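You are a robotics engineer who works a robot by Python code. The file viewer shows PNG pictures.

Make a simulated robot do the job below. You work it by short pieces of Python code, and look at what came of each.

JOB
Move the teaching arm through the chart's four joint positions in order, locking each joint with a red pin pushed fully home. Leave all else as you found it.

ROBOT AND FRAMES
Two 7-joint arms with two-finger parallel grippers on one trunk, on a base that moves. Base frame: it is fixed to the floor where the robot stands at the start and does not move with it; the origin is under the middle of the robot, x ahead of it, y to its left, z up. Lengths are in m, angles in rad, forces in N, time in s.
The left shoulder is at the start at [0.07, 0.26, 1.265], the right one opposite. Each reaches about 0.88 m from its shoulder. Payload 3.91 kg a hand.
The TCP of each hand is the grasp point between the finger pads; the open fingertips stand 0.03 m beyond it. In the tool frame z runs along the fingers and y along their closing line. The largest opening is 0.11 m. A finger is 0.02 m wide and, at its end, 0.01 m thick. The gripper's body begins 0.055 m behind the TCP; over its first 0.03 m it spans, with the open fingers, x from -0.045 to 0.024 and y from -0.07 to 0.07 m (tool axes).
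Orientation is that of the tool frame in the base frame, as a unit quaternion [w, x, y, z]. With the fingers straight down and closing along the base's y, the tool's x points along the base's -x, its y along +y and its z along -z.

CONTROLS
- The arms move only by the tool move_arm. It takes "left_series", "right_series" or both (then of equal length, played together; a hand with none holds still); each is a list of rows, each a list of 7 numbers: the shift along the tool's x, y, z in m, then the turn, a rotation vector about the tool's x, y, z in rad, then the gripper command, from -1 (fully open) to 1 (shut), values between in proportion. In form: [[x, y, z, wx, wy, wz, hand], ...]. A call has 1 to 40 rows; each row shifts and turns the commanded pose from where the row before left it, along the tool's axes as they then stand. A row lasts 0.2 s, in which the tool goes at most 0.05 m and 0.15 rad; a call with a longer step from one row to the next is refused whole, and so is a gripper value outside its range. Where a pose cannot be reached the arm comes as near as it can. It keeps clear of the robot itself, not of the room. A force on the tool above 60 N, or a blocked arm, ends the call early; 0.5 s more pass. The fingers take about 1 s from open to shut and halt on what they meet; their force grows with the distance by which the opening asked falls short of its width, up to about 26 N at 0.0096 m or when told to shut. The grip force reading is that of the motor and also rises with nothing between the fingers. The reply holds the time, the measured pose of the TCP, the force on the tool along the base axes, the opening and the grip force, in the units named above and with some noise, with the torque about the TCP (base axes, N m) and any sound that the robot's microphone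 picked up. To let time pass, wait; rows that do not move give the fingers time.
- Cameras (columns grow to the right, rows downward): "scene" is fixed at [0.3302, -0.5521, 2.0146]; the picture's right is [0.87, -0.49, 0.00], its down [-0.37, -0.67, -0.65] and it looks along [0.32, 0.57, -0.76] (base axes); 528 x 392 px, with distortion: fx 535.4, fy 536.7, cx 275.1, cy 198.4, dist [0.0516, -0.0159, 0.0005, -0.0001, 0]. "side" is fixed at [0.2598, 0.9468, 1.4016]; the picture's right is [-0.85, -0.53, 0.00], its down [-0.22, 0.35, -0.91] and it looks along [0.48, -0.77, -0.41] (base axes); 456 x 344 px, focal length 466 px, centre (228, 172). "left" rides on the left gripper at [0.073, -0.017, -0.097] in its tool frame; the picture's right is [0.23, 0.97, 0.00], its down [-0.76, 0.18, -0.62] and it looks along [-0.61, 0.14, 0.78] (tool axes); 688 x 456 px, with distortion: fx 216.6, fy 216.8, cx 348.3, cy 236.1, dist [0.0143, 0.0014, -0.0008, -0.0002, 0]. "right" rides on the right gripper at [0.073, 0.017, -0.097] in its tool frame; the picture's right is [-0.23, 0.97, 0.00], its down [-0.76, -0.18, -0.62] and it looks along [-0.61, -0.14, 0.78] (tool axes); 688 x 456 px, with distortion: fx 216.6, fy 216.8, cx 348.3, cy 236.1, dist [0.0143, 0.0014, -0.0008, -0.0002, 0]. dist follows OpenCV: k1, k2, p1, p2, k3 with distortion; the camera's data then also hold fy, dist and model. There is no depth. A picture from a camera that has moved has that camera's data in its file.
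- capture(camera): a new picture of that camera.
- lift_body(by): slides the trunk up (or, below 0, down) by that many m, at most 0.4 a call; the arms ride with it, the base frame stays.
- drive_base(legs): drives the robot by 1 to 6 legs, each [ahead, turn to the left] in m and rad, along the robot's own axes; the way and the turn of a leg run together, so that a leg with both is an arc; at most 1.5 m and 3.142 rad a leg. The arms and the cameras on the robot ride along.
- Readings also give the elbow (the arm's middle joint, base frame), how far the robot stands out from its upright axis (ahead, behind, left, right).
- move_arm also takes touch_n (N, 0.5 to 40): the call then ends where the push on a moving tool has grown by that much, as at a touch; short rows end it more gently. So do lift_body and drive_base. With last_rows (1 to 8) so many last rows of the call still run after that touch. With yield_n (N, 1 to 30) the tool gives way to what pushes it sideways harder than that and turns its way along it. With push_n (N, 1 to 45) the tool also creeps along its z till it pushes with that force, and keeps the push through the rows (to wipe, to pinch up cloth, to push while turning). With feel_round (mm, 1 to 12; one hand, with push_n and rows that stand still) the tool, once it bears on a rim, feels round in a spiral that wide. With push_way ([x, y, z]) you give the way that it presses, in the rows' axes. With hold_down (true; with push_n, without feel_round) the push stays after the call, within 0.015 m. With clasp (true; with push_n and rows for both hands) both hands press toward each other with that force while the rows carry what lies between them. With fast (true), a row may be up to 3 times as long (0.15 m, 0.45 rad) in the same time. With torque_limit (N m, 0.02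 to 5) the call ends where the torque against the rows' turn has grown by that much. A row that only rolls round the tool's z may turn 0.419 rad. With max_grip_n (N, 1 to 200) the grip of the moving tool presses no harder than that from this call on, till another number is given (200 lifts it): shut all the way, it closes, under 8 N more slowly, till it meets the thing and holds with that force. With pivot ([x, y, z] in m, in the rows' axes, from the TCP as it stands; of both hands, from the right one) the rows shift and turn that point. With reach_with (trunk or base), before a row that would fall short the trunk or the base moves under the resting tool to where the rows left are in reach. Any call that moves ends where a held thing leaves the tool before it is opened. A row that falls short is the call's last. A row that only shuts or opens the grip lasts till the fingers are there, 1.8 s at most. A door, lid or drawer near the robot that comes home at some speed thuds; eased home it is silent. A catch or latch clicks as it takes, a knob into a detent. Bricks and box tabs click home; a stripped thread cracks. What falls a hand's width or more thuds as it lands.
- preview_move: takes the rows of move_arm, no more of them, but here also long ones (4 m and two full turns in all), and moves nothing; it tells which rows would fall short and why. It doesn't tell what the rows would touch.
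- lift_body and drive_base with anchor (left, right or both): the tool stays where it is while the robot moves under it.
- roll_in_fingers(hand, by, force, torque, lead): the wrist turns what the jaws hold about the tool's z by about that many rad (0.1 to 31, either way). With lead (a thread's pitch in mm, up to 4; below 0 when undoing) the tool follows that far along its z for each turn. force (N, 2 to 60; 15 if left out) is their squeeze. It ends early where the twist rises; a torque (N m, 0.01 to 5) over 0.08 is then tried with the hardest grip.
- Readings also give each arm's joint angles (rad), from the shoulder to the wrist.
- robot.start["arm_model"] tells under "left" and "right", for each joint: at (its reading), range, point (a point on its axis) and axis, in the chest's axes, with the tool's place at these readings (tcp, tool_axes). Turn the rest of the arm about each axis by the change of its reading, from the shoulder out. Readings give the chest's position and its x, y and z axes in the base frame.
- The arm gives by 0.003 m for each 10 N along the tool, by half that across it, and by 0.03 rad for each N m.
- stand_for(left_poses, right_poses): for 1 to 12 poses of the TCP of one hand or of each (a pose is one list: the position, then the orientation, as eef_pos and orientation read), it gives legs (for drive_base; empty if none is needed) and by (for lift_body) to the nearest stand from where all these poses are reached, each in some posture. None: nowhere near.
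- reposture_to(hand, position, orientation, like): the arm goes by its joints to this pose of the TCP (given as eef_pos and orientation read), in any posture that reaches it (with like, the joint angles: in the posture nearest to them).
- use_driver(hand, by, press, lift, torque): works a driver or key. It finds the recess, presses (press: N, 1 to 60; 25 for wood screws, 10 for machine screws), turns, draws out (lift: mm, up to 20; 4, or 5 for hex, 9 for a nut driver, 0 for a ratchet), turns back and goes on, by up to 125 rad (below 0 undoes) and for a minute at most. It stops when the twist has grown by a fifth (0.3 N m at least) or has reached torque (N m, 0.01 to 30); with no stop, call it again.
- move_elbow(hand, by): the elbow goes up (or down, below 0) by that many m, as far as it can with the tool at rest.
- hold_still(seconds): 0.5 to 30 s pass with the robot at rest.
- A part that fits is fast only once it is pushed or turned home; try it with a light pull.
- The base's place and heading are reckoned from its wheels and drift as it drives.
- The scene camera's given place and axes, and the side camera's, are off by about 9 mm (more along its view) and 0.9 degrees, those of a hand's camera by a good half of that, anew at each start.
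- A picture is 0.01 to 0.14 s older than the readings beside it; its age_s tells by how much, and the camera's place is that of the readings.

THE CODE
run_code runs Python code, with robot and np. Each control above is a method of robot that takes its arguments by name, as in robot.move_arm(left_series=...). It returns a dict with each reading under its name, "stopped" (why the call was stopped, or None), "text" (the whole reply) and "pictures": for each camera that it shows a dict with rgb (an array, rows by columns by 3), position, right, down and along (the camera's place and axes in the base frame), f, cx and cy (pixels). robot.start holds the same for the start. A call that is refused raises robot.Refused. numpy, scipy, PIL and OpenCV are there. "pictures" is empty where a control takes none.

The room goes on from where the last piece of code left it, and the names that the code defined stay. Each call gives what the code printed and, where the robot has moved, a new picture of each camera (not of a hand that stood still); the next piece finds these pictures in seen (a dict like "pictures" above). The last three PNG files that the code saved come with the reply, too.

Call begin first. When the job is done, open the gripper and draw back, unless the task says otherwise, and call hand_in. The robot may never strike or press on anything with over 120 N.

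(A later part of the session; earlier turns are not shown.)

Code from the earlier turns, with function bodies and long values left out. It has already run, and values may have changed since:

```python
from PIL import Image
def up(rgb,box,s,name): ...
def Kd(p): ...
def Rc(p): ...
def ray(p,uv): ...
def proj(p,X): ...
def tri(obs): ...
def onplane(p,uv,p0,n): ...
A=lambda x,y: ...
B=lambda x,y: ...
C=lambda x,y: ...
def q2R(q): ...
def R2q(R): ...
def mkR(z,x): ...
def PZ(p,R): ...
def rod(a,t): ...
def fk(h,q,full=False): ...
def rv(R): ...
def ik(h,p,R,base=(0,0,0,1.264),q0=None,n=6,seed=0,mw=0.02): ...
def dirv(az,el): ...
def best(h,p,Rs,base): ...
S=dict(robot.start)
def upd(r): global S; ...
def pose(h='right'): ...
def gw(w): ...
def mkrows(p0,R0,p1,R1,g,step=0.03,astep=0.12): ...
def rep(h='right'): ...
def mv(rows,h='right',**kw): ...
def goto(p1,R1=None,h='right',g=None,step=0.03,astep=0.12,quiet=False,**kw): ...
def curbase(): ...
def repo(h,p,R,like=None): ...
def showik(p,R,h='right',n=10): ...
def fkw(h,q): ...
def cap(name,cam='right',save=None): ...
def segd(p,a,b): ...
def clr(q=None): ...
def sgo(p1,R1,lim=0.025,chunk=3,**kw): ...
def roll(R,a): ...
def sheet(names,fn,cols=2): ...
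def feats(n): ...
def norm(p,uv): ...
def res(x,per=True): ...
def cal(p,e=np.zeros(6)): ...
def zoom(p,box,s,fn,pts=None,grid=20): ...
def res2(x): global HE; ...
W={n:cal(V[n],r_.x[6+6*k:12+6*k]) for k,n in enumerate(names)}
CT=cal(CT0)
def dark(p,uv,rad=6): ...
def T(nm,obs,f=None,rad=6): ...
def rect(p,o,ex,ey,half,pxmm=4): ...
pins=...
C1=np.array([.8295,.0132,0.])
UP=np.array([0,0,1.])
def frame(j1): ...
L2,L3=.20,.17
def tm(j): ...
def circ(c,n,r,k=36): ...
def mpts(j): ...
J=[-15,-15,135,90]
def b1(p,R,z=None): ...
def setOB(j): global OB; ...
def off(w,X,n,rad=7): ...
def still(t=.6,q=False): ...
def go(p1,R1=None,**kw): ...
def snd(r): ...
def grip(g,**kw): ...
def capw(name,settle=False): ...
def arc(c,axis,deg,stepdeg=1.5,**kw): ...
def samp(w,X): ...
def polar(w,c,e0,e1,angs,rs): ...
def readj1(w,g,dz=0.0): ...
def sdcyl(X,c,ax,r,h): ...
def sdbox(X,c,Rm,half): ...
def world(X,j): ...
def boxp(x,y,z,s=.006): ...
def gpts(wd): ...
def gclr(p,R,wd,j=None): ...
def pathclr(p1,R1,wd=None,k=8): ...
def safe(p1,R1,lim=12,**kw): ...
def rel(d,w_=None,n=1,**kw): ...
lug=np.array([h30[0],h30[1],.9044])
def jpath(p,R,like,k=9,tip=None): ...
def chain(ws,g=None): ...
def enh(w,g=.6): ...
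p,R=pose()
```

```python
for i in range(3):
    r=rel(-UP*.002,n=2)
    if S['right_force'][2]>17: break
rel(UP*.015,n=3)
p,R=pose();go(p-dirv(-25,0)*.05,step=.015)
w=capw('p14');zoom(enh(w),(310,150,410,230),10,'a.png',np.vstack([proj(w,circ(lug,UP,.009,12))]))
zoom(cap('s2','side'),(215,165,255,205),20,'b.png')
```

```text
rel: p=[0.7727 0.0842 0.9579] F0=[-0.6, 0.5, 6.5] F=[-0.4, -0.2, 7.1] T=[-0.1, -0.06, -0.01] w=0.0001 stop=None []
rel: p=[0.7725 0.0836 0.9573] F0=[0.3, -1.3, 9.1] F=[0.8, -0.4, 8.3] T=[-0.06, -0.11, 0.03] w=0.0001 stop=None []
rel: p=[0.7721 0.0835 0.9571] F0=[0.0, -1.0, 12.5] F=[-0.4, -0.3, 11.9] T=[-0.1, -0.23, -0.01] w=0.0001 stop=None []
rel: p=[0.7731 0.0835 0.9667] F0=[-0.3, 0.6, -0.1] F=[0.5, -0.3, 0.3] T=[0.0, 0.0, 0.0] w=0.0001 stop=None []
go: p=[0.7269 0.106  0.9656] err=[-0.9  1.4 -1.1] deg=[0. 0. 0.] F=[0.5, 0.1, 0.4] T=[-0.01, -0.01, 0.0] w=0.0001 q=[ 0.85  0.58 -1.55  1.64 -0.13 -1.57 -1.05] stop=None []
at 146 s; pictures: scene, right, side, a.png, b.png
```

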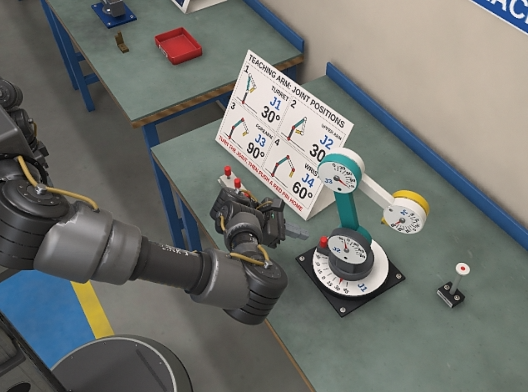

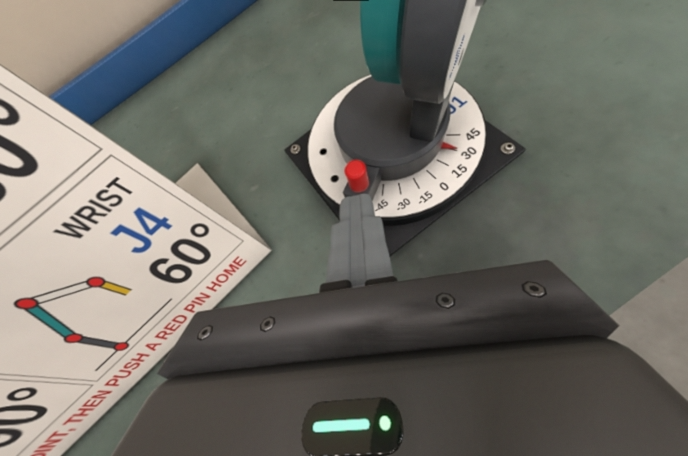

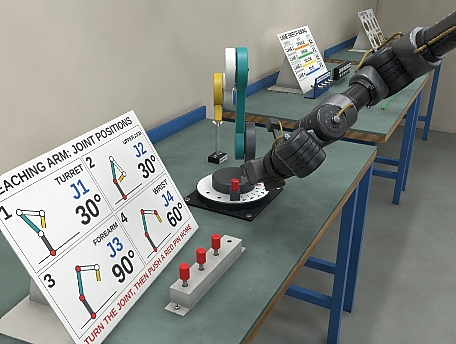

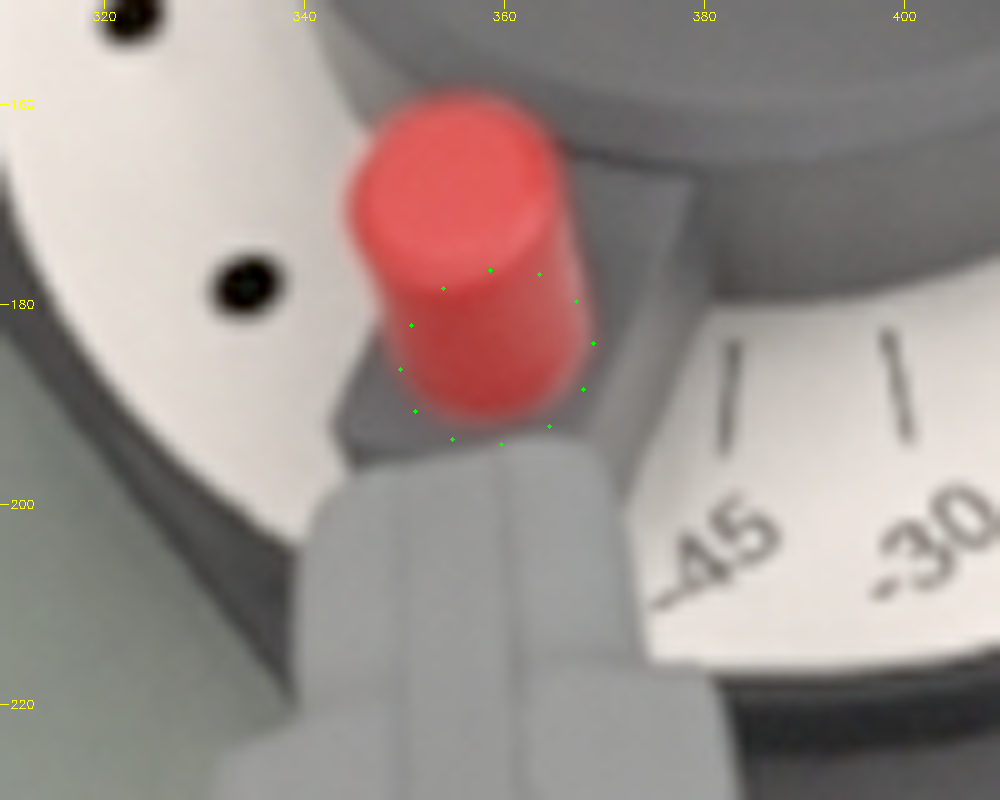

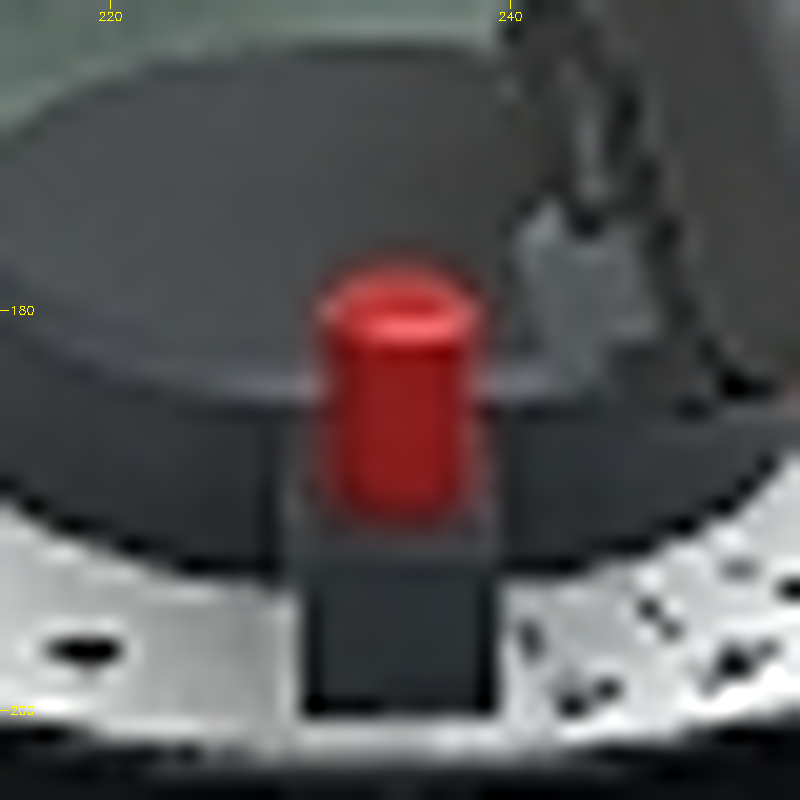

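```python
XP=[(pp-UP*.028,UP) for pp in pins[:3]]+[(lug,UP)]
m=tm(J);n=m['n']
Rv=mkR(n,UP)
ok=safe([.69,.07,1.02],mkR(dirv(0,-35),UP),chunk=2) and safe([.68,-.04,1.02],mkR(dirv(30,-15),UP),chunk=2)
grip(gw(.065))
ok=ok and safe(m['c2']-n*.075+UP*.01,Rv)
w=capw('q1')
zoom(w,(200,0,520,280),3,'a.png',proj(w,mpts(J)))
Image.fromarray(rect(w,m['c2'],m['u'],UP,.06,8)).save('b.png')
ok=ok and safe(m['c2']-n*.075+UP*.15,Rv)
w=capw('q2');zoom(w,(200,0,520,280),3,'c.png',proj(w,mpts(J)))
```

```text
clear (43, 'fing', 'pin3', np.float64(0.14)) at [0.6898 0.0681 1.0217] err [-0.2 -1.9  1.7] [-0.2  0.2  0. ] q [ 1.45  0.7  -2.48  2.02  0.17 -1.32 -0.96] elb [0.5593, -0.1465, 1.3539] {'upper': 0.247, 'elbow': 0.212, 'fore': 0.158, 'wrist': 0.126, 'cam': 0.069}
clear (42, 'fing', 'd2', np.float64(0.29)) at [ 0.681  -0.0399  1.0186] err [ 1.   0.1 -1.4] [ 0.1  0.3 -0.2] q [ 0.43  1.19 -1.44  1.77  0.69 -0.11 -2.07] elb [0.3673, -0.3002, 1.2618] {'upper': 0.449, 'elbow': 0.424, 'fore': 0.295, 'wrist': 0.154, 'cam': 0.16}
t=156.4 right p=[ 0.6812 -0.0401  1.019 ] z=[ 0.837  0.481 -0.261] x=[0.229 0.126 0.965] F=[0.2, -0.1, 0.3] T=[0.02, -0.04, -0.03] w=0.0653 gf=0.0 stop=None
[]
clear (45, 'fing', 'd2', np.float64(1.0)) at [ 0.7264 -0.0559  1.0103] err [0.9 0.3 1. ] [-0.2 -0.3  0.2] q [ 0.39  1.01 -1.37  1.36  0.87  0.27 -1.93] elb [0.3772, -0.2599, 1.2059] {'upper': 0.42, 'elbow': 0.388, 'fore': 0.262, 'wrist': 0.121, 'cam': 0.142}
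clear (44, 'fing', 'd2', np.float64(0.14)) at [ 0.7232 -0.0576  1.148 ] err [-2.3 -1.4 -1.3] [ 0.   0.  -0.2] q [ 0.51  1.3  -1.32  1.82  0.71  0.06 -1.97] elb [0.3688, -0.3174, 1.3043] {'upper': 0.462, 'elbow': 0.443, 'fore': 0.294, 'wrist': 0.155, 'cam': 0.161}
at 161 s; pictures: scene, right, side, a.png, b.png, c.png
```

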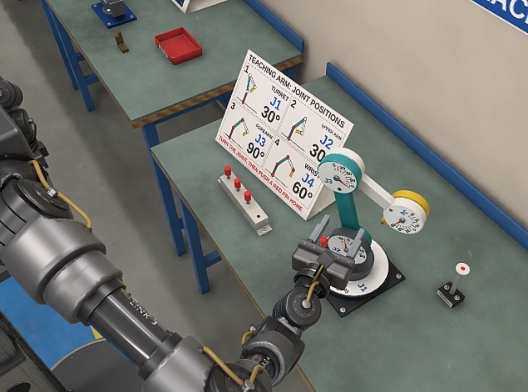

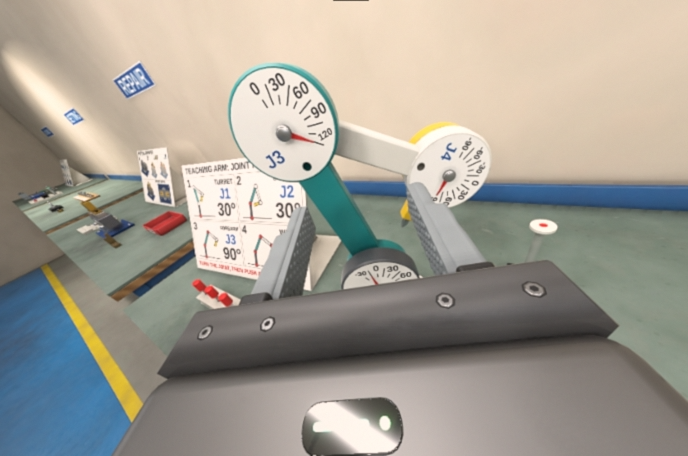

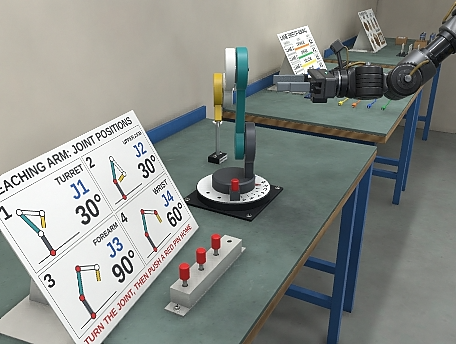

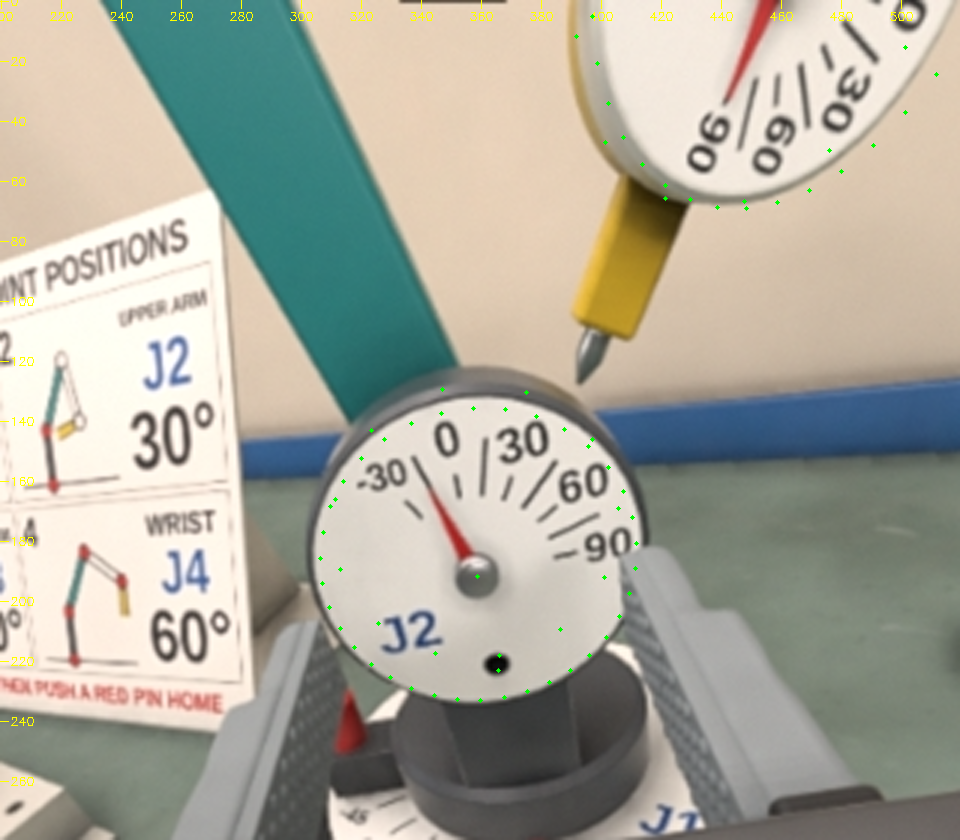

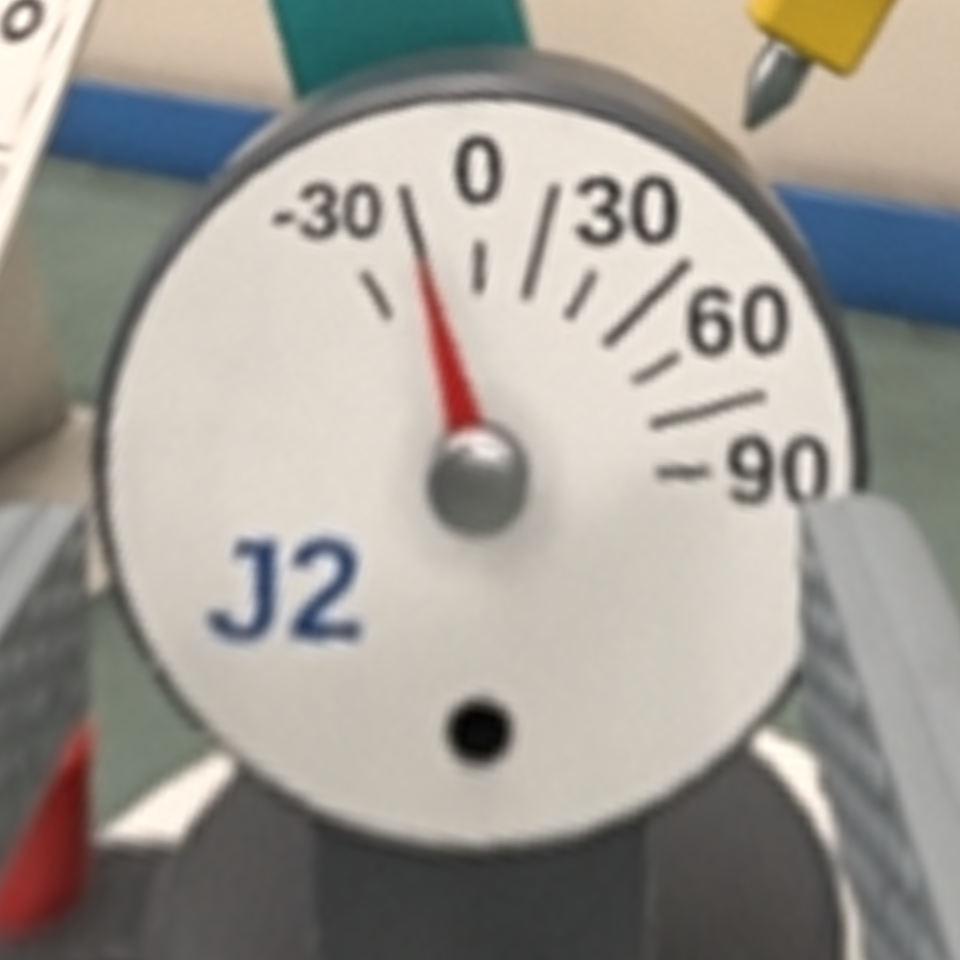

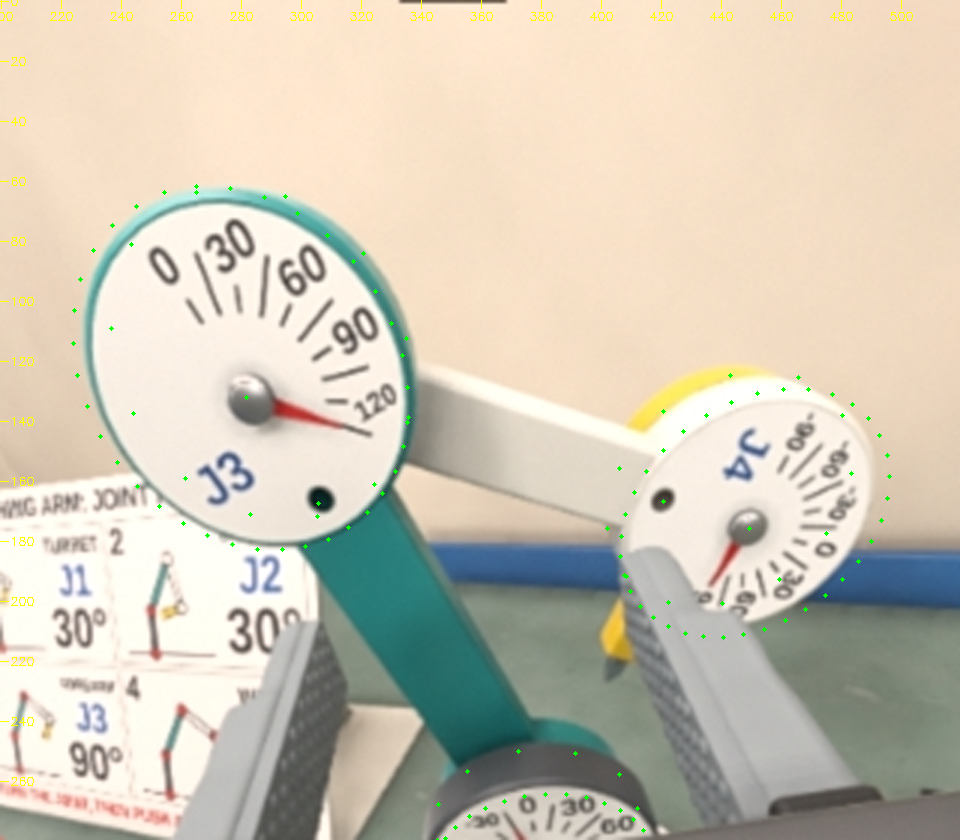

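```python
def rotcam(w,c,ax,deg):
    Rr=rod(ax,np.radians(deg));q=dict(w);q['position']=c+Rr@(w['position']-c)
    for k in('right','down','along'): q[k]=Rr@w[k]
    return q
for k in('v9','v10','v11','w1'): W[k+'r']=rotcam(W[k],C1,UP,45)
u=m['u']
def loc(X): d=X-m['c2'];return np.array([d@n,d@u,d[2]]).round(4)
print(loc(T('h3',{'v11r':(286,156),'q2':(306.5,165.5)},dark,7)))
print(loc(T('h4',{'v11r':(383,181),'q2':(420.5,165.5),'w1r':(399,27)},dark,9)))
print(loc(T('hub3',{'v11r':(267.5,128),'q2':(283,132)})))
print(loc(T('hub4',{'v11r':(408.8,198.7),'q2':(448.5,174.7),'w1r':(440,52)})))
print(loc(T('h2',{'v9r':(349,168),'q1':(365,220.5),'w9':(359,194)},dark,7)))
print(loc(T('tip',{'v9r':(426,58),'q1':(392.5,127),'v10r':(387,110)})))
Image.fromarray(rect(W['q2'],m['c2']+n*.027+UP*.11+u*.02,u,UP,.14,3.5)).save('a.png')
zoom(cap('s3','side'),(205,35,275,185),7,'b.png')
```

```text
h3 [0.7861 0.0347 1.1601] [0.0003, 0.0003]
[ 0.0258 -0.0419  0.1608]
h4 [ 0.8697 -0.0407  1.1227] [0.0006, 0.0008, 0.0012]
[0.0536 0.0672 0.1234]
hub3 [0.7791 0.0396 1.1923] [0.0003, 0.0003]
[ 0.0228 -0.0499  0.193 ]
hub4 [ 0.884  -0.0654  1.1065] [0.0008, 0.0013, 0.0017]
[0.0518 0.0957 0.1072]
h2 [ 0.7869 -0.0156  0.9675] [0.0009, 0.0011, 0.0005]
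[-0.0014  0.0003 -0.0318]
tip [ 0.8879 -0.0023  1.0204] [0.0003, 0.0011, 0.0011]
[0.09   0.0453 0.0211]
at 161 s; pictures: a.png, b.png
```

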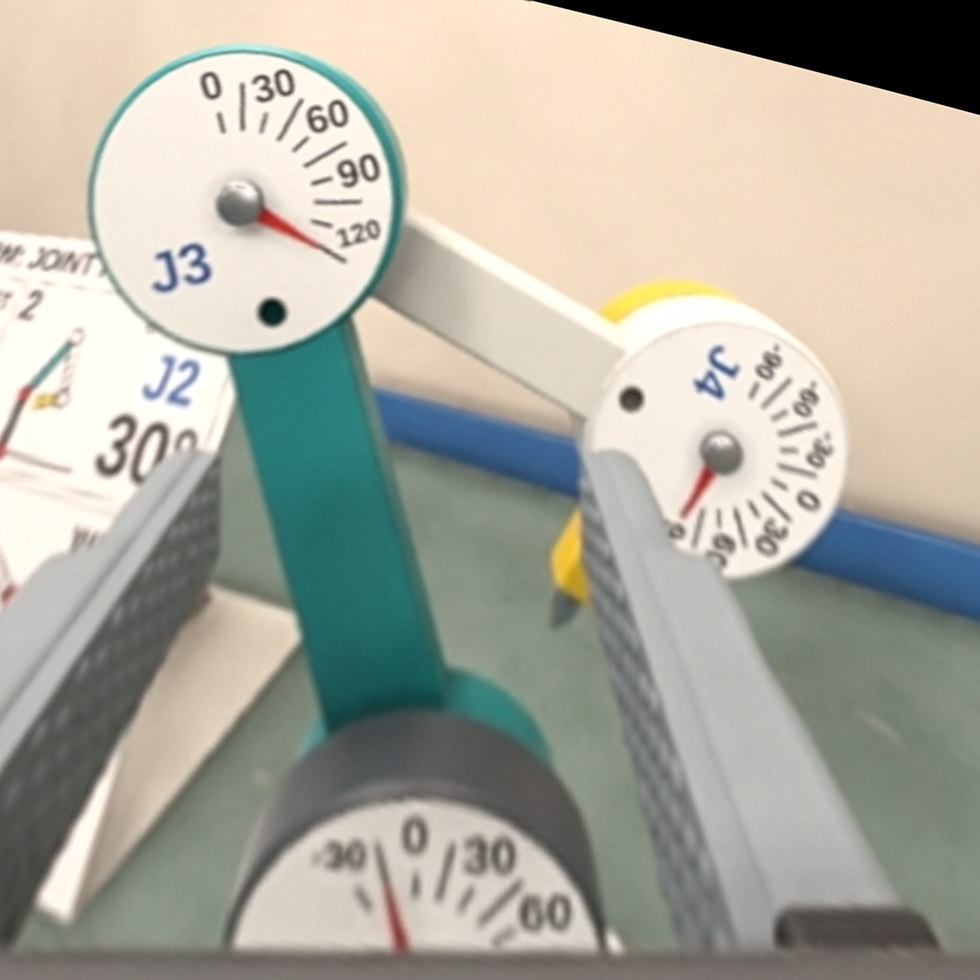

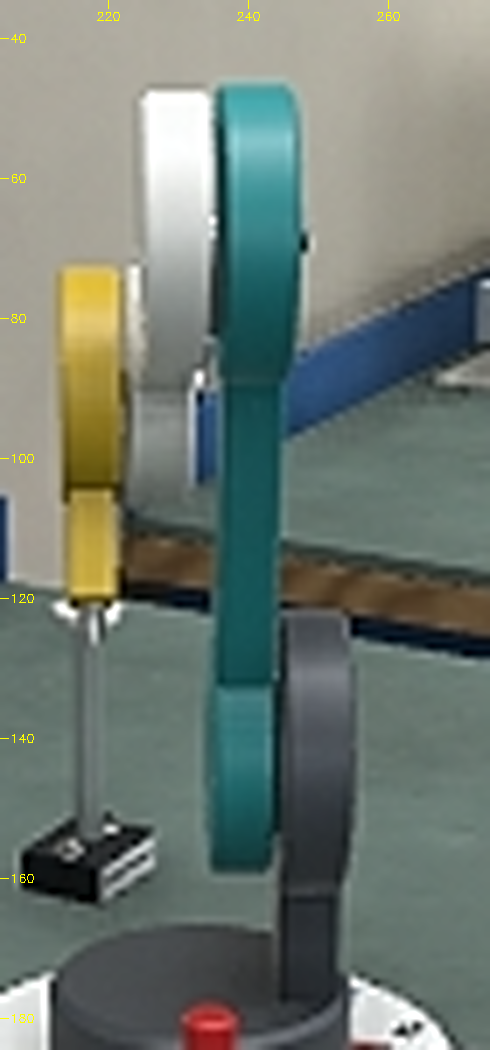

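```python
Z2=.9998
def tm(j):
    n,u=frame(j[0]);d=lambda a:u*np.sin(np.radians(a))+UP*np.cos(np.radians(a))
    c2=C1+UP*Z2-n*.0508+u*.0005;c3=c2+d(j[1])*L2+n*.027;c4=c3+d(j[1]+j[2])*L3+n*.027
    return dict(n=n,u=u,c2=c2,c3=c3,c4=c4,d2=d(j[1]),d3=d(j[1]+j[2]),d4=d(j[1]+j[2]+j[3]),h2=c2-UP*.032,h3=c3-d(j[1])*.032,h4=c4-d(j[1]+j[2])*.032)
m=tm(J);Rg=mkR(n,m['d2']);pg=m['c2']+m['d2']*.11+n*.020
print(gclr(pg,Rg,.065))
ok=safe(pg-n*.05,Rg)
m2=tm([30,30,135,90]);print(b1(pg,Rg),b1(m2['c2']+m2['d2']*.11+n*.02,mkR(n,m2['d2'])))
w=capw('q3');zoom(w,(200,0,520,280),3,'c.png',proj(w,np.vstack([mpts(J)]+[[m['c2']+m['d2']*r+n*.029+Rg[:,1]*s for r in np.arange(.06,.16,.01) for s in(-.017,.017)]])))
```

```text
{'fing': [('l3', 8), ('l2', 14)], 'body': [('d2', 38), ('l2', 61)], 'cam': [('l2', 81), ('d3', 82)]}
clear (30, 'fing', 'l2', np.float64(1.0)) at [ 0.7474 -0.0067  1.106 ] err [ 0.6  1.7 -0.1] [ 0.1 -0.1  0.2] q [ 0.54  1.13 -1.34  1.71  0.7   0.03 -2.3 ] elb [0.398, -0.2814, 1.2515] {'upper': 0.423, 'elbow': 0.392, 'fore': 0.236, 'wrist': 0.105, 'cam': 0.101}
(0.74, [0.68, 1.04, -1.42, 1.6, 0.66, -0.0, -2.26], [0.43, -0.26, 1.25]) (1.17, [0.31, 0.86, -0.5, 1.35, 0.03, 0.32, -1.71], [0.39, -0.23, 1.18])
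at 162 s; pictures: scene, right, side, c.png
```

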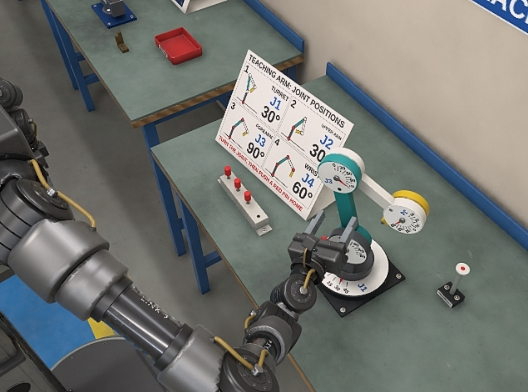

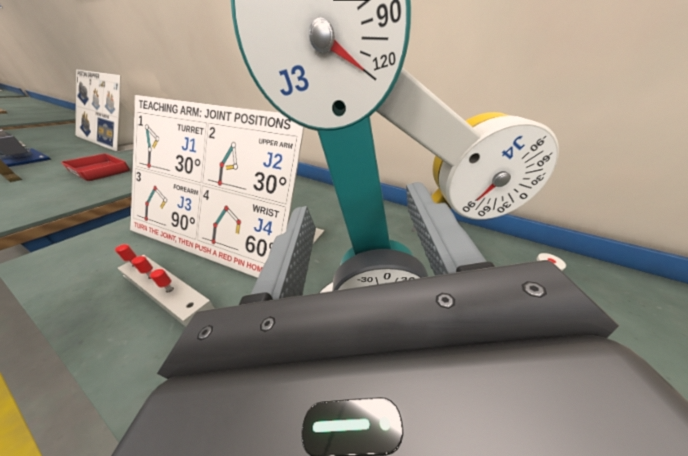

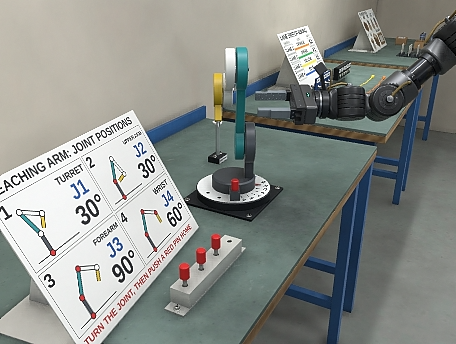

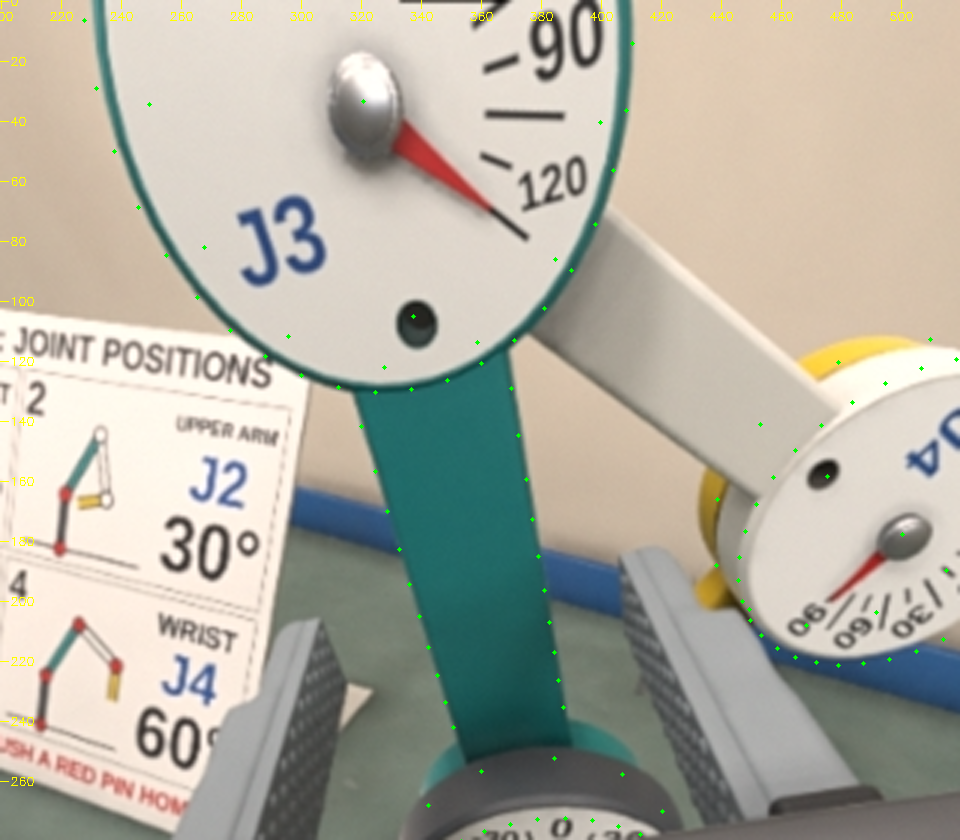

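```python
print(proj(CT,np.array([[.01,0,.03],[.01,0,0],[.01,0,-.03]])))
go(pg,Rg,step=.008,touch_n=4)
w=capw('q4')
grip(gw(.042));grip(1)
zoom(w,(280,120,440,280),5,'c.png',proj(w,np.array([m['c2']+m['d2']*r+n*.029+Rg[:,1]*s for r in np.arange(.06,.16,.01) for s in(-.017,.017)])))
zoom(W['p14'],(330,180,390,290),8,'a.png',proj(CT,np.array([[.01,0,.03],[.01,0,0],[.01,0,-.03]])))
```

```text
[[354.1372 194.8559]
 [355.2269 221.285 ]
 [356.8705 261.0521]]
go: p=[0.7878 0.0193 1.1057] err=[-0.6 -0.1 -0.4] deg=[0.3 0.1 0.1] F=[0.9, -0.7, -0.5] T=[0.0, 0.01, 0.0] w=0.0653 q=[ 0.64  1.03 -1.36  1.6   0.62  0.01 -2.27] stop=None []
t=166.5 right p=[0.7879 0.0193 1.1059] z=[ 0.83   0.558 -0.006] x=[-0.14   0.22   0.965] F=[0.3, -0.6, -1.2] T=[0.01, 0.04, 0.03] w=0.0421 gf=0.0 stop=None
[]
t=167.7 right p=[0.7876 0.0198 1.1057] z=[ 0.832  0.555 -0.006] x=[-0.14   0.22   0.965] F=[-1.3, 0.4, 0.3] T=[0.01, 0.1, 0.17] w=0.0358 gf=25.8 stop=None
[]
at 168 s; pictures: scene, right, side, c.png, a.png
```

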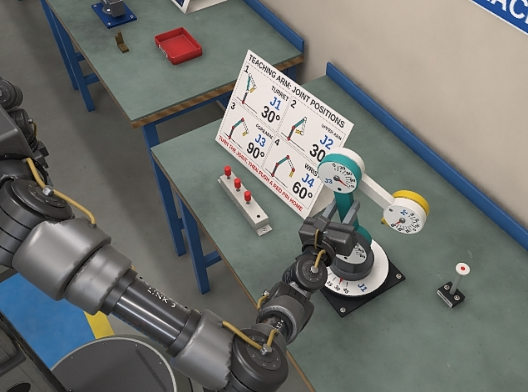

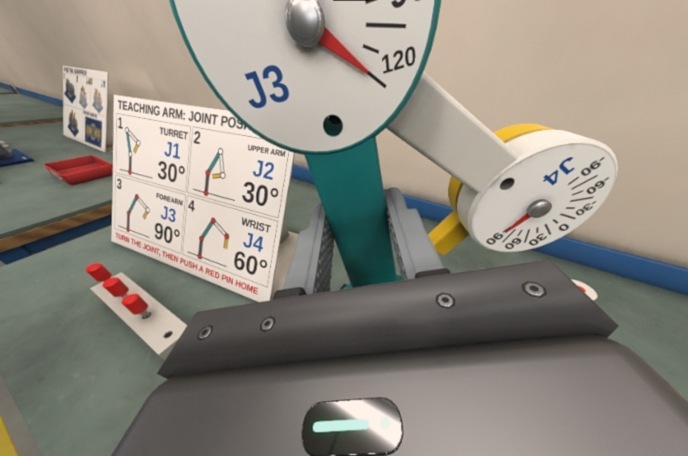

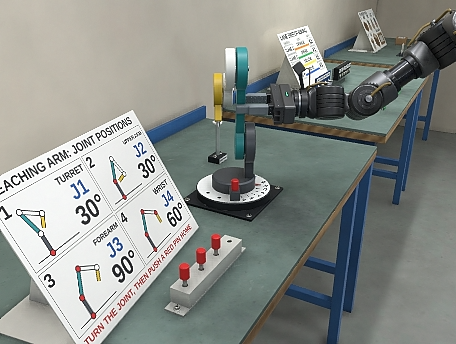

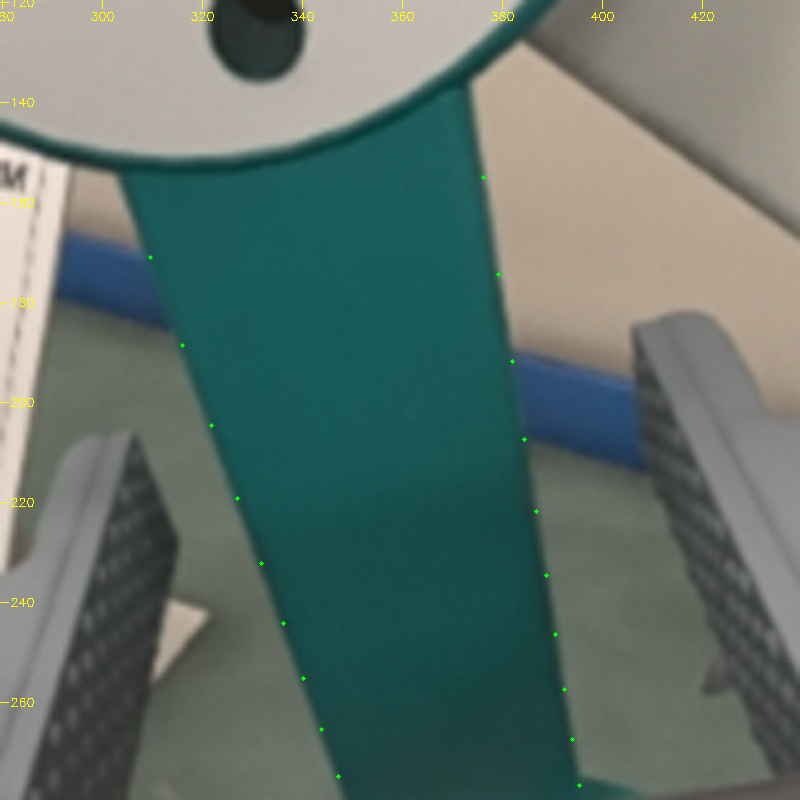

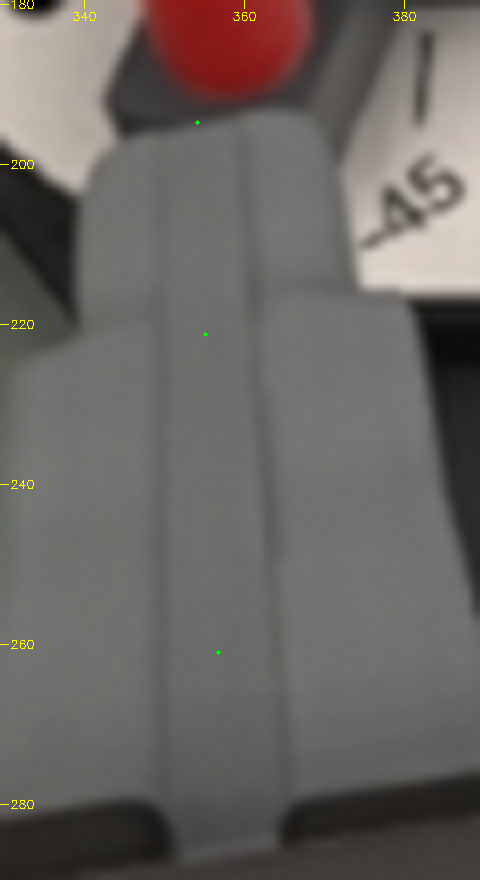

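```python
capw('q5');cap('sc0','scene')
RREF=pose()[1];tot=0
for d in[3,6,9,9,9,6]:
    r=arc(m['c2'],n,d);tot+=d;J[1]=-15+tot;setOB(J)
    if r['stopped'] or np.linalg.norm(S['right_force'])>25: break
capw('q6');print(tot)
```

```text
ang=2.05 p=[0.7894 0.0168 1.1064] F=[-2.7  5.5 -0.3] T=[-0.49 -0.28 -0.08] tau=-1.22 w=0.0359 stop=None [] [ 0.64  1.04 -1.35  1.59  0.61  0.02 -2.23] 0.053
ang=8.01 p=[0.7949 0.0068 1.1087] F=[-2.6  4.6 -1.4] T=[-0.46 -0.31  0.17] tau=-1.15 w=0.0359 stop=None [] [ 0.64  1.04 -1.32  1.57  0.59  0.05 -2.11] 0.056
ang=17.04 p=[ 0.8056 -0.007   1.1101] F=[-3.2  6.  -3. ] T=[-0.4  -0.31  0.18] tau=-1.24 w=0.0362 stop=None [] [ 0.63  1.05 -1.29  1.52  0.56  0.09 -1.93] 0.06
ang=26.13 p=[ 0.8155 -0.0202  1.1075] F=[-2.3  5.3 -1.6] T=[-0.43 -0.3   0.11] tau=-1.11 w=0.0362 stop=None [] [ 0.62  1.04 -1.25  1.47  0.54  0.14 -1.74] 0.061
ang=35.22 p=[ 0.8237 -0.0346  1.1036] F=[-3.7  4.8 -1.1] T=[-0.48 -0.22  0.14] tau=-1.11 w=0.0362 stop=None [] [ 0.61  1.03 -1.21  1.4   0.52  0.2  -1.57] 0.06
ang=41.21 p=[ 0.8293 -0.0449  1.0993] F=[-3.8  5.3 -0.7] T=[-0.45 -0.24  0.14] tau=-1.12 w=0.0362 stop=None [] [ 0.6   1.02 -1.18  1.35  0.5   0.24 -1.46] 0.058
42
at 179 s; pictures: scene, right, side
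```

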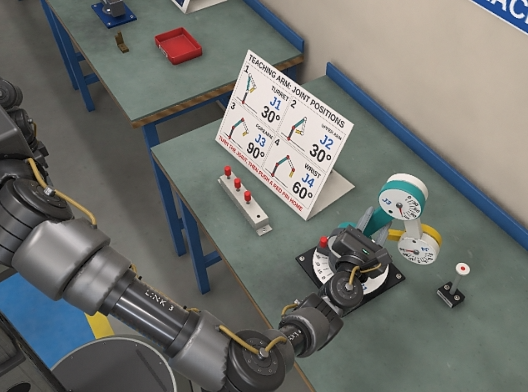

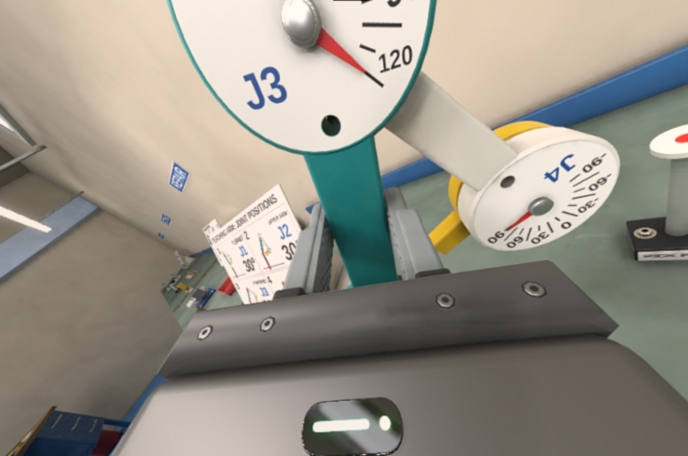

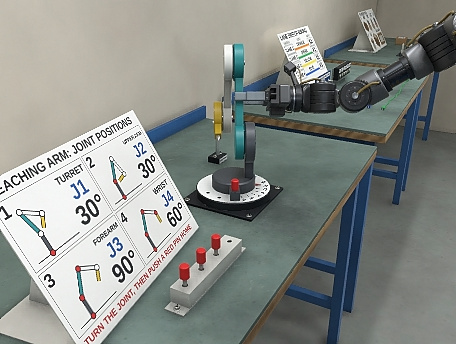

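```python
def j2est(w,uv=(331,125)):
    d=dark(w,uv,16);d=dark(w,d,16);X=onplane(w,d,m['c3'],n)-m['c2'];return round(float(np.degrees(np.arctan2(X@u,X[2]))),2),round(float(np.hypot(X@u,X[2])),4),np.round(d,1)
print(j2est(W['q4']),j2est(W['q5']),j2est(W['q6']))
for d in(2,1.5):
    arc(m['c2'],n,d);print(j2est(capw('q7')))
```

```text
(-15.09, 0.1679, array([330.9, 125.1])) (-15.07, 0.1661, array([332.4, 125. ])) (25.45, 0.1652, array([330.5, 125.1]))
ang=43.09 p=[ 0.8316 -0.0468  1.0982] F=[-2.5  5.3 -1.9] T=[-0.36 -0.27  0.16] tau=-0.92 w=0.0362 stop=None [] [ 0.59  1.01 -1.17  1.33  0.49  0.26 -1.42] 0.054
(27.47, 0.1671, array([330.7, 125.2]))
ang=44.32 p=[ 0.8339 -0.0483  1.0964] F=[-3.1  5.1 -2.1] T=[-0.43 -0.32  0.19] tau=-1.00 w=0.0362 stop=None [] [ 0.59  1.01 -1.16  1.32  0.49  0.26 -1.4 ] 0.055
(28.58, 0.1666, array([330.7, 125.2]))
at 181 s; pictures: scene, right, side
```

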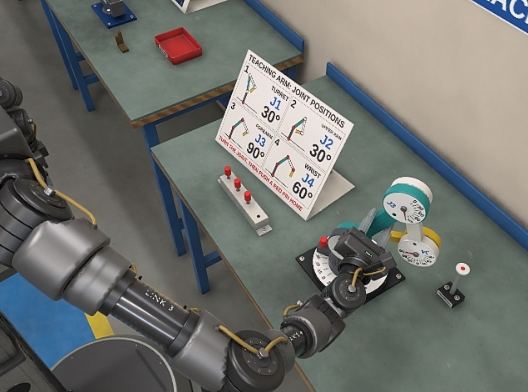

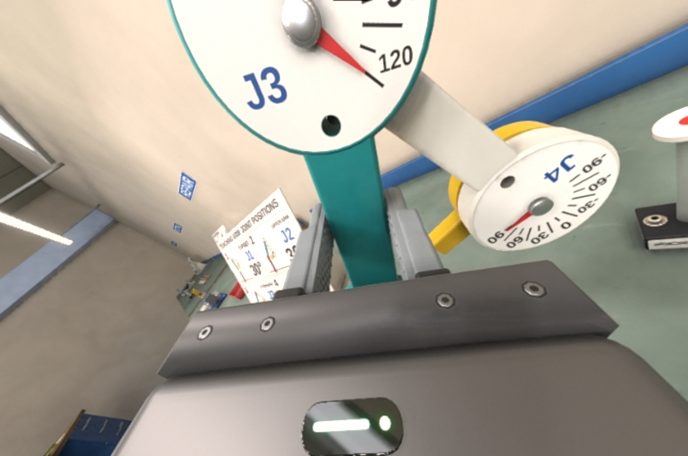

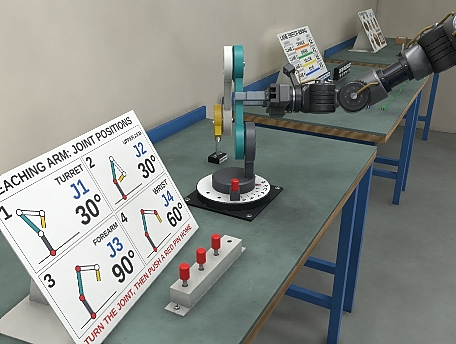

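```python
arc(m['c2'],n,1.1);print(j2est(capw('q7')))
arc(m['c2'],n,-1.0);print(j2est(capw('q7')))
grip(gw(.062));print(j2est(capw('q8')))
J[1]=30;setOB(J);m=tm(J)
rel(-n*.06,n=6,touch_n=5)
ok=safe(m['c2']-n*.075+UP*.01,Rv)
w=capw('q9')
Image.fromarray(rect(w,m['c2'],u,UP,.06,8)).save('b.png')
def readdial(w,c,a0,g,ticks):
    e0=u*np.sin(np.radians(a0))+UP*np.cos(np.radians(a0));e1=np.cross(n,e0)
    # register on ticks: centre shift, then pointer direction and angle
    def prof(c,rs,t,sp=6):
        an=np.arange(t-sp,t+sp+.01,.1);im=polar(w,c,e0,e1,an,rs);return an,im
    rows=[];rhs=[]
    for t in ticks:
        if abs(t-g)<8: continue
        an,im=prof(c,np.linspace(.0235,.0265,5),t);gq=im.mean(0)[:,1];d=np.percentile(gq,80)-gq;d=np.clip(d-.3*d.max(),0,None);a=(d*an).sum()/d.sum()
        rows.append([-np.sin(np.radians(t)),np.cos(np.radians(t)),.025]);rhs.append(np.radians(a-t)*.025)
    x=np.linalg.lstsq(np.array(rows),np.array(rhs),rcond=None)[0];c2=c+x[0]*e0+x[1]*e1
    rs=np.linspace(.010,.024,15);an,im=prof(c2,rs,g,22);red=im[...,0]-im[...,1];red-=np.median(red);red=np.clip(red-.25*red.max(1,keepdims=True),0,None)
    lat=(red*np.sin(np.radians(an-g))).sum(1)/red.sum(1)*rs;co=np.polyfit(rs,lat,1)
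    return dict(rot=round(float(np.degrees(x[2])),2),shift=(x[:2]*1000).round(2).tolist(),dirn=round(float(g+np.degrees(co[0]-x[2])),2),pos=round(float(g+np.degrees(np.polyval(co,.022)/.022-x[2])),2),lat0=round(float(co[1]*1000),2))
TK2=range(-30,91,15)
print(readdial(W['q1'],m['c2'],0,-15,TK2));print(readdial(w,m['c2'],0,30,TK2));print(readdial(capw('q9b'),m['c2'],0,30,TK2))
```

```text
ang=45.82 p=[ 0.8345 -0.05    1.0955] F=[-2.8  5.9 -0.6] T=[-0.5  -0.2   0.17] tau=-1.11 w=0.0362 stop=None [] [ 0.59  1.   -1.16  1.31  0.49  0.27 -1.38] 0.056
(30.28, 0.1674, array([330.7, 125.2]))
ang=45.47 p=[ 0.8345 -0.0501  1.0956] F=[-3.2  2.8 -2.2] T=[-0.22 -0.19  0.03] tau=-0.56 w=0.0362 stop=None [] [ 0.59  1.   -1.16  1.31  0.48  0.27 -1.38] 0.055
(30.61, 0.1659, array([331.6, 125.3]))
t=184.4 right p=[ 0.8349 -0.0502  1.0953] z=[ 0.83   0.557 -0.002] x=[ 0.283 -0.418  0.863] F=[-0.2, -0.8, 0.2] T=[-0.02, 0.0, 0.05] w=0.0619 gf=0.0 stop=None
[]
(30.6, 0.1659, array([331.1, 125.4]))
rel: p=[ 0.7842 -0.0843  1.096 ] F0=[0.0, -0.1, 0.5] F=[0.7, 0.4, 0.1] T=[-0.02, -0.03, 0.03] w=0.0619 stop=None []
clear (27, 'fing', 'd2', np.float64(0.43)) at [ 0.7246 -0.0587  1.0092] err [-0.5 -1.7 -0.6] [-0.1  0.2 -0.1] q [ 0.34  1.01 -1.26  1.37  0.81  0.29 -1.96] elb [0.3698, -0.261, 1.2027] {'upper': 0.443, 'elbow': 0.408, 'fore': 0.26, 'wrist': 0.12, 'cam': 0.142}
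{'rot': 0.11, 'shift': [0.94, -0.62], 'dirn': -15.13, 'pos': -15.6, 'lat0': -0.18}
{'rot': 0.16, 'shift': [0.5, -0.25], 'dirn': 29.67, 'pos': 30.46, 'lat0': 0.3}
{'rot': 0.14, 'shift': [0.5, -0.24], 'dirn': 29.7, 'pos': 30.47, 'lat0': 0.29}
at 190 s; pictures: scene, right, side, b.png
```

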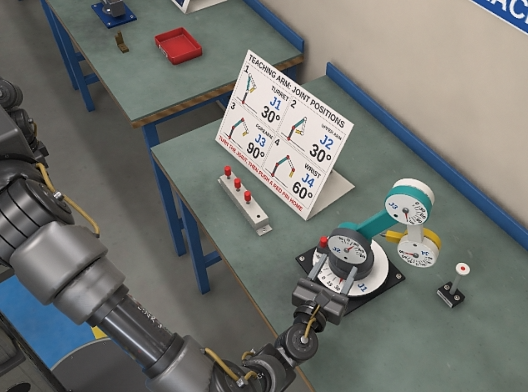

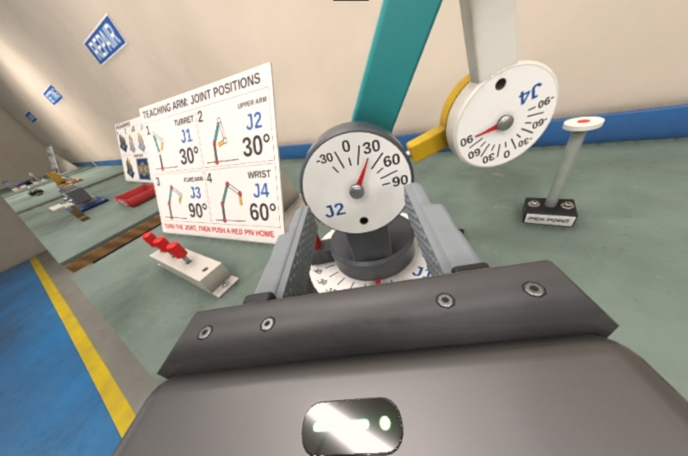

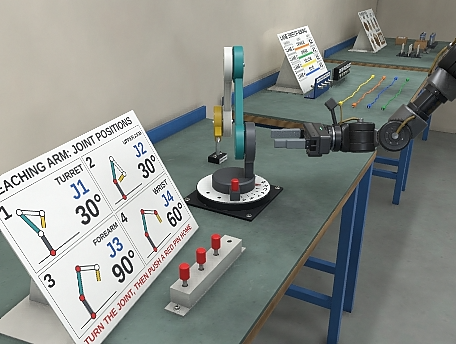

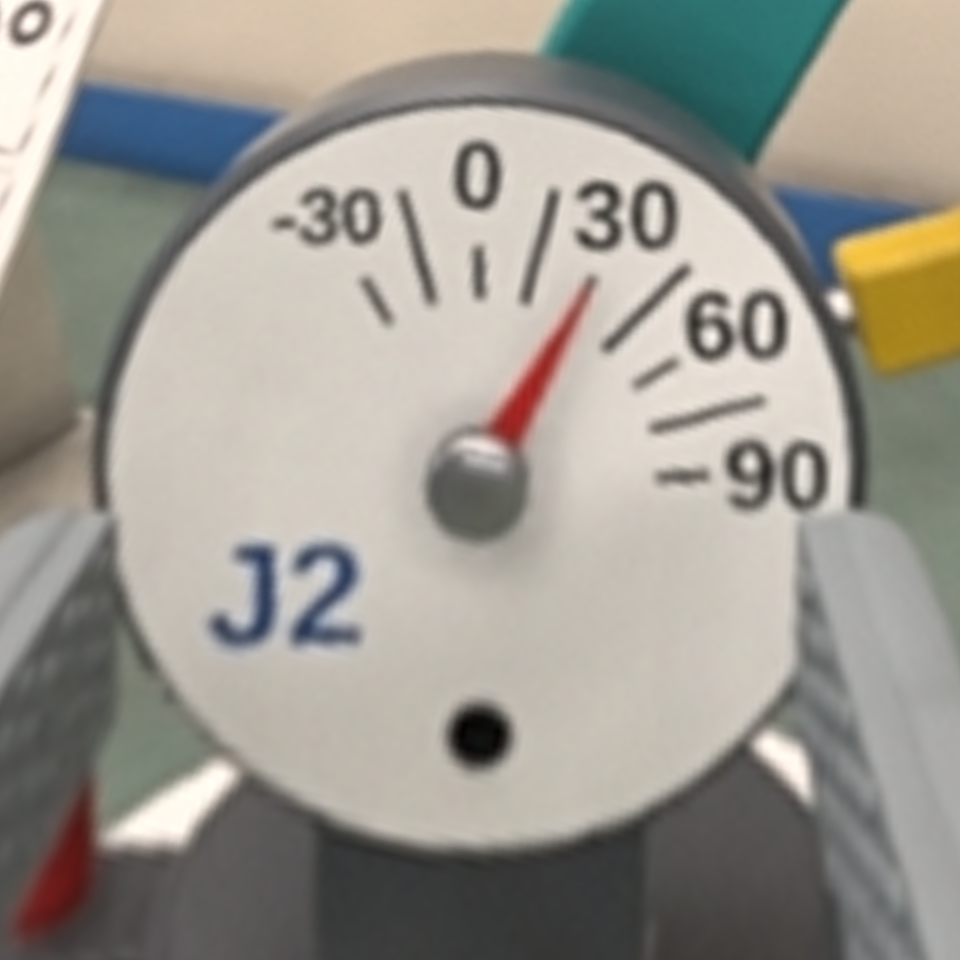

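```python
def down(az): return mkR(-UP,dirv(az,0))
for az in(30,50,70):
    print(az,[b1(pins[k]+UP*.012,down(az)) for k in(2,1,0)])
    ws=[([.68,-.02,1.03],mkR(dirv(35,-20),UP)),([.67,.15,1.03],mkR(dirv(40,-45),UP)),(pins[2]+UP*.07,down(az)),(pins[2]+UP*.012,down(az))]
    print(robot.preview_move(right_series=chain(ws))['text'])
```

```text
30 [(0.32, [1.29, -0.02, -1.9, 0.85, -1.14, -0.01, -0.97], [0.57, 0.13, 1.3]), (0.21, [0.87, -0.19, -0.41, 0.6, -1.08, -1.35, -1.98], [0.5, 0.16, 1.2]), (0.08, [0.91, -0.32, -0.43, 0.43, -0.69, -1.32, -2.28], [0.49, 0.21, 1.22])]
every row is in reach
50 [(0.33, [1.29, -0.02, -1.91, 0.85, -1.14, -0.0, -1.31], [0.57, 0.13, 1.3]), (0.22, [0.93, -0.18, -0.53, 0.52, -1.15, -1.22, -2.21], [0.52, 0.17, 1.22]), (0.08, [0.94, -0.32, -0.46, 0.39, -0.72, -1.28, -2.59], [0.5, 0.21, 1.23])]
every row is in reach
70 [(0.34, [1.3, -0.03, -1.93, 0.86, -1.13, 0.01, -1.65], [0.57, 0.13, 1.3]), (0.17, [1.15, -0.23, -1.35, 0.34, -1.26, -0.41, -2.13], [0.53, 0.2, 1.27]), (0.08, [0.96, -0.32, -0.48, 0.35, -0.75, -1.25, -2.9], [0.5, 0.21, 1.23])]
every row is in reach
at 190 s; pictures: scene, side
```

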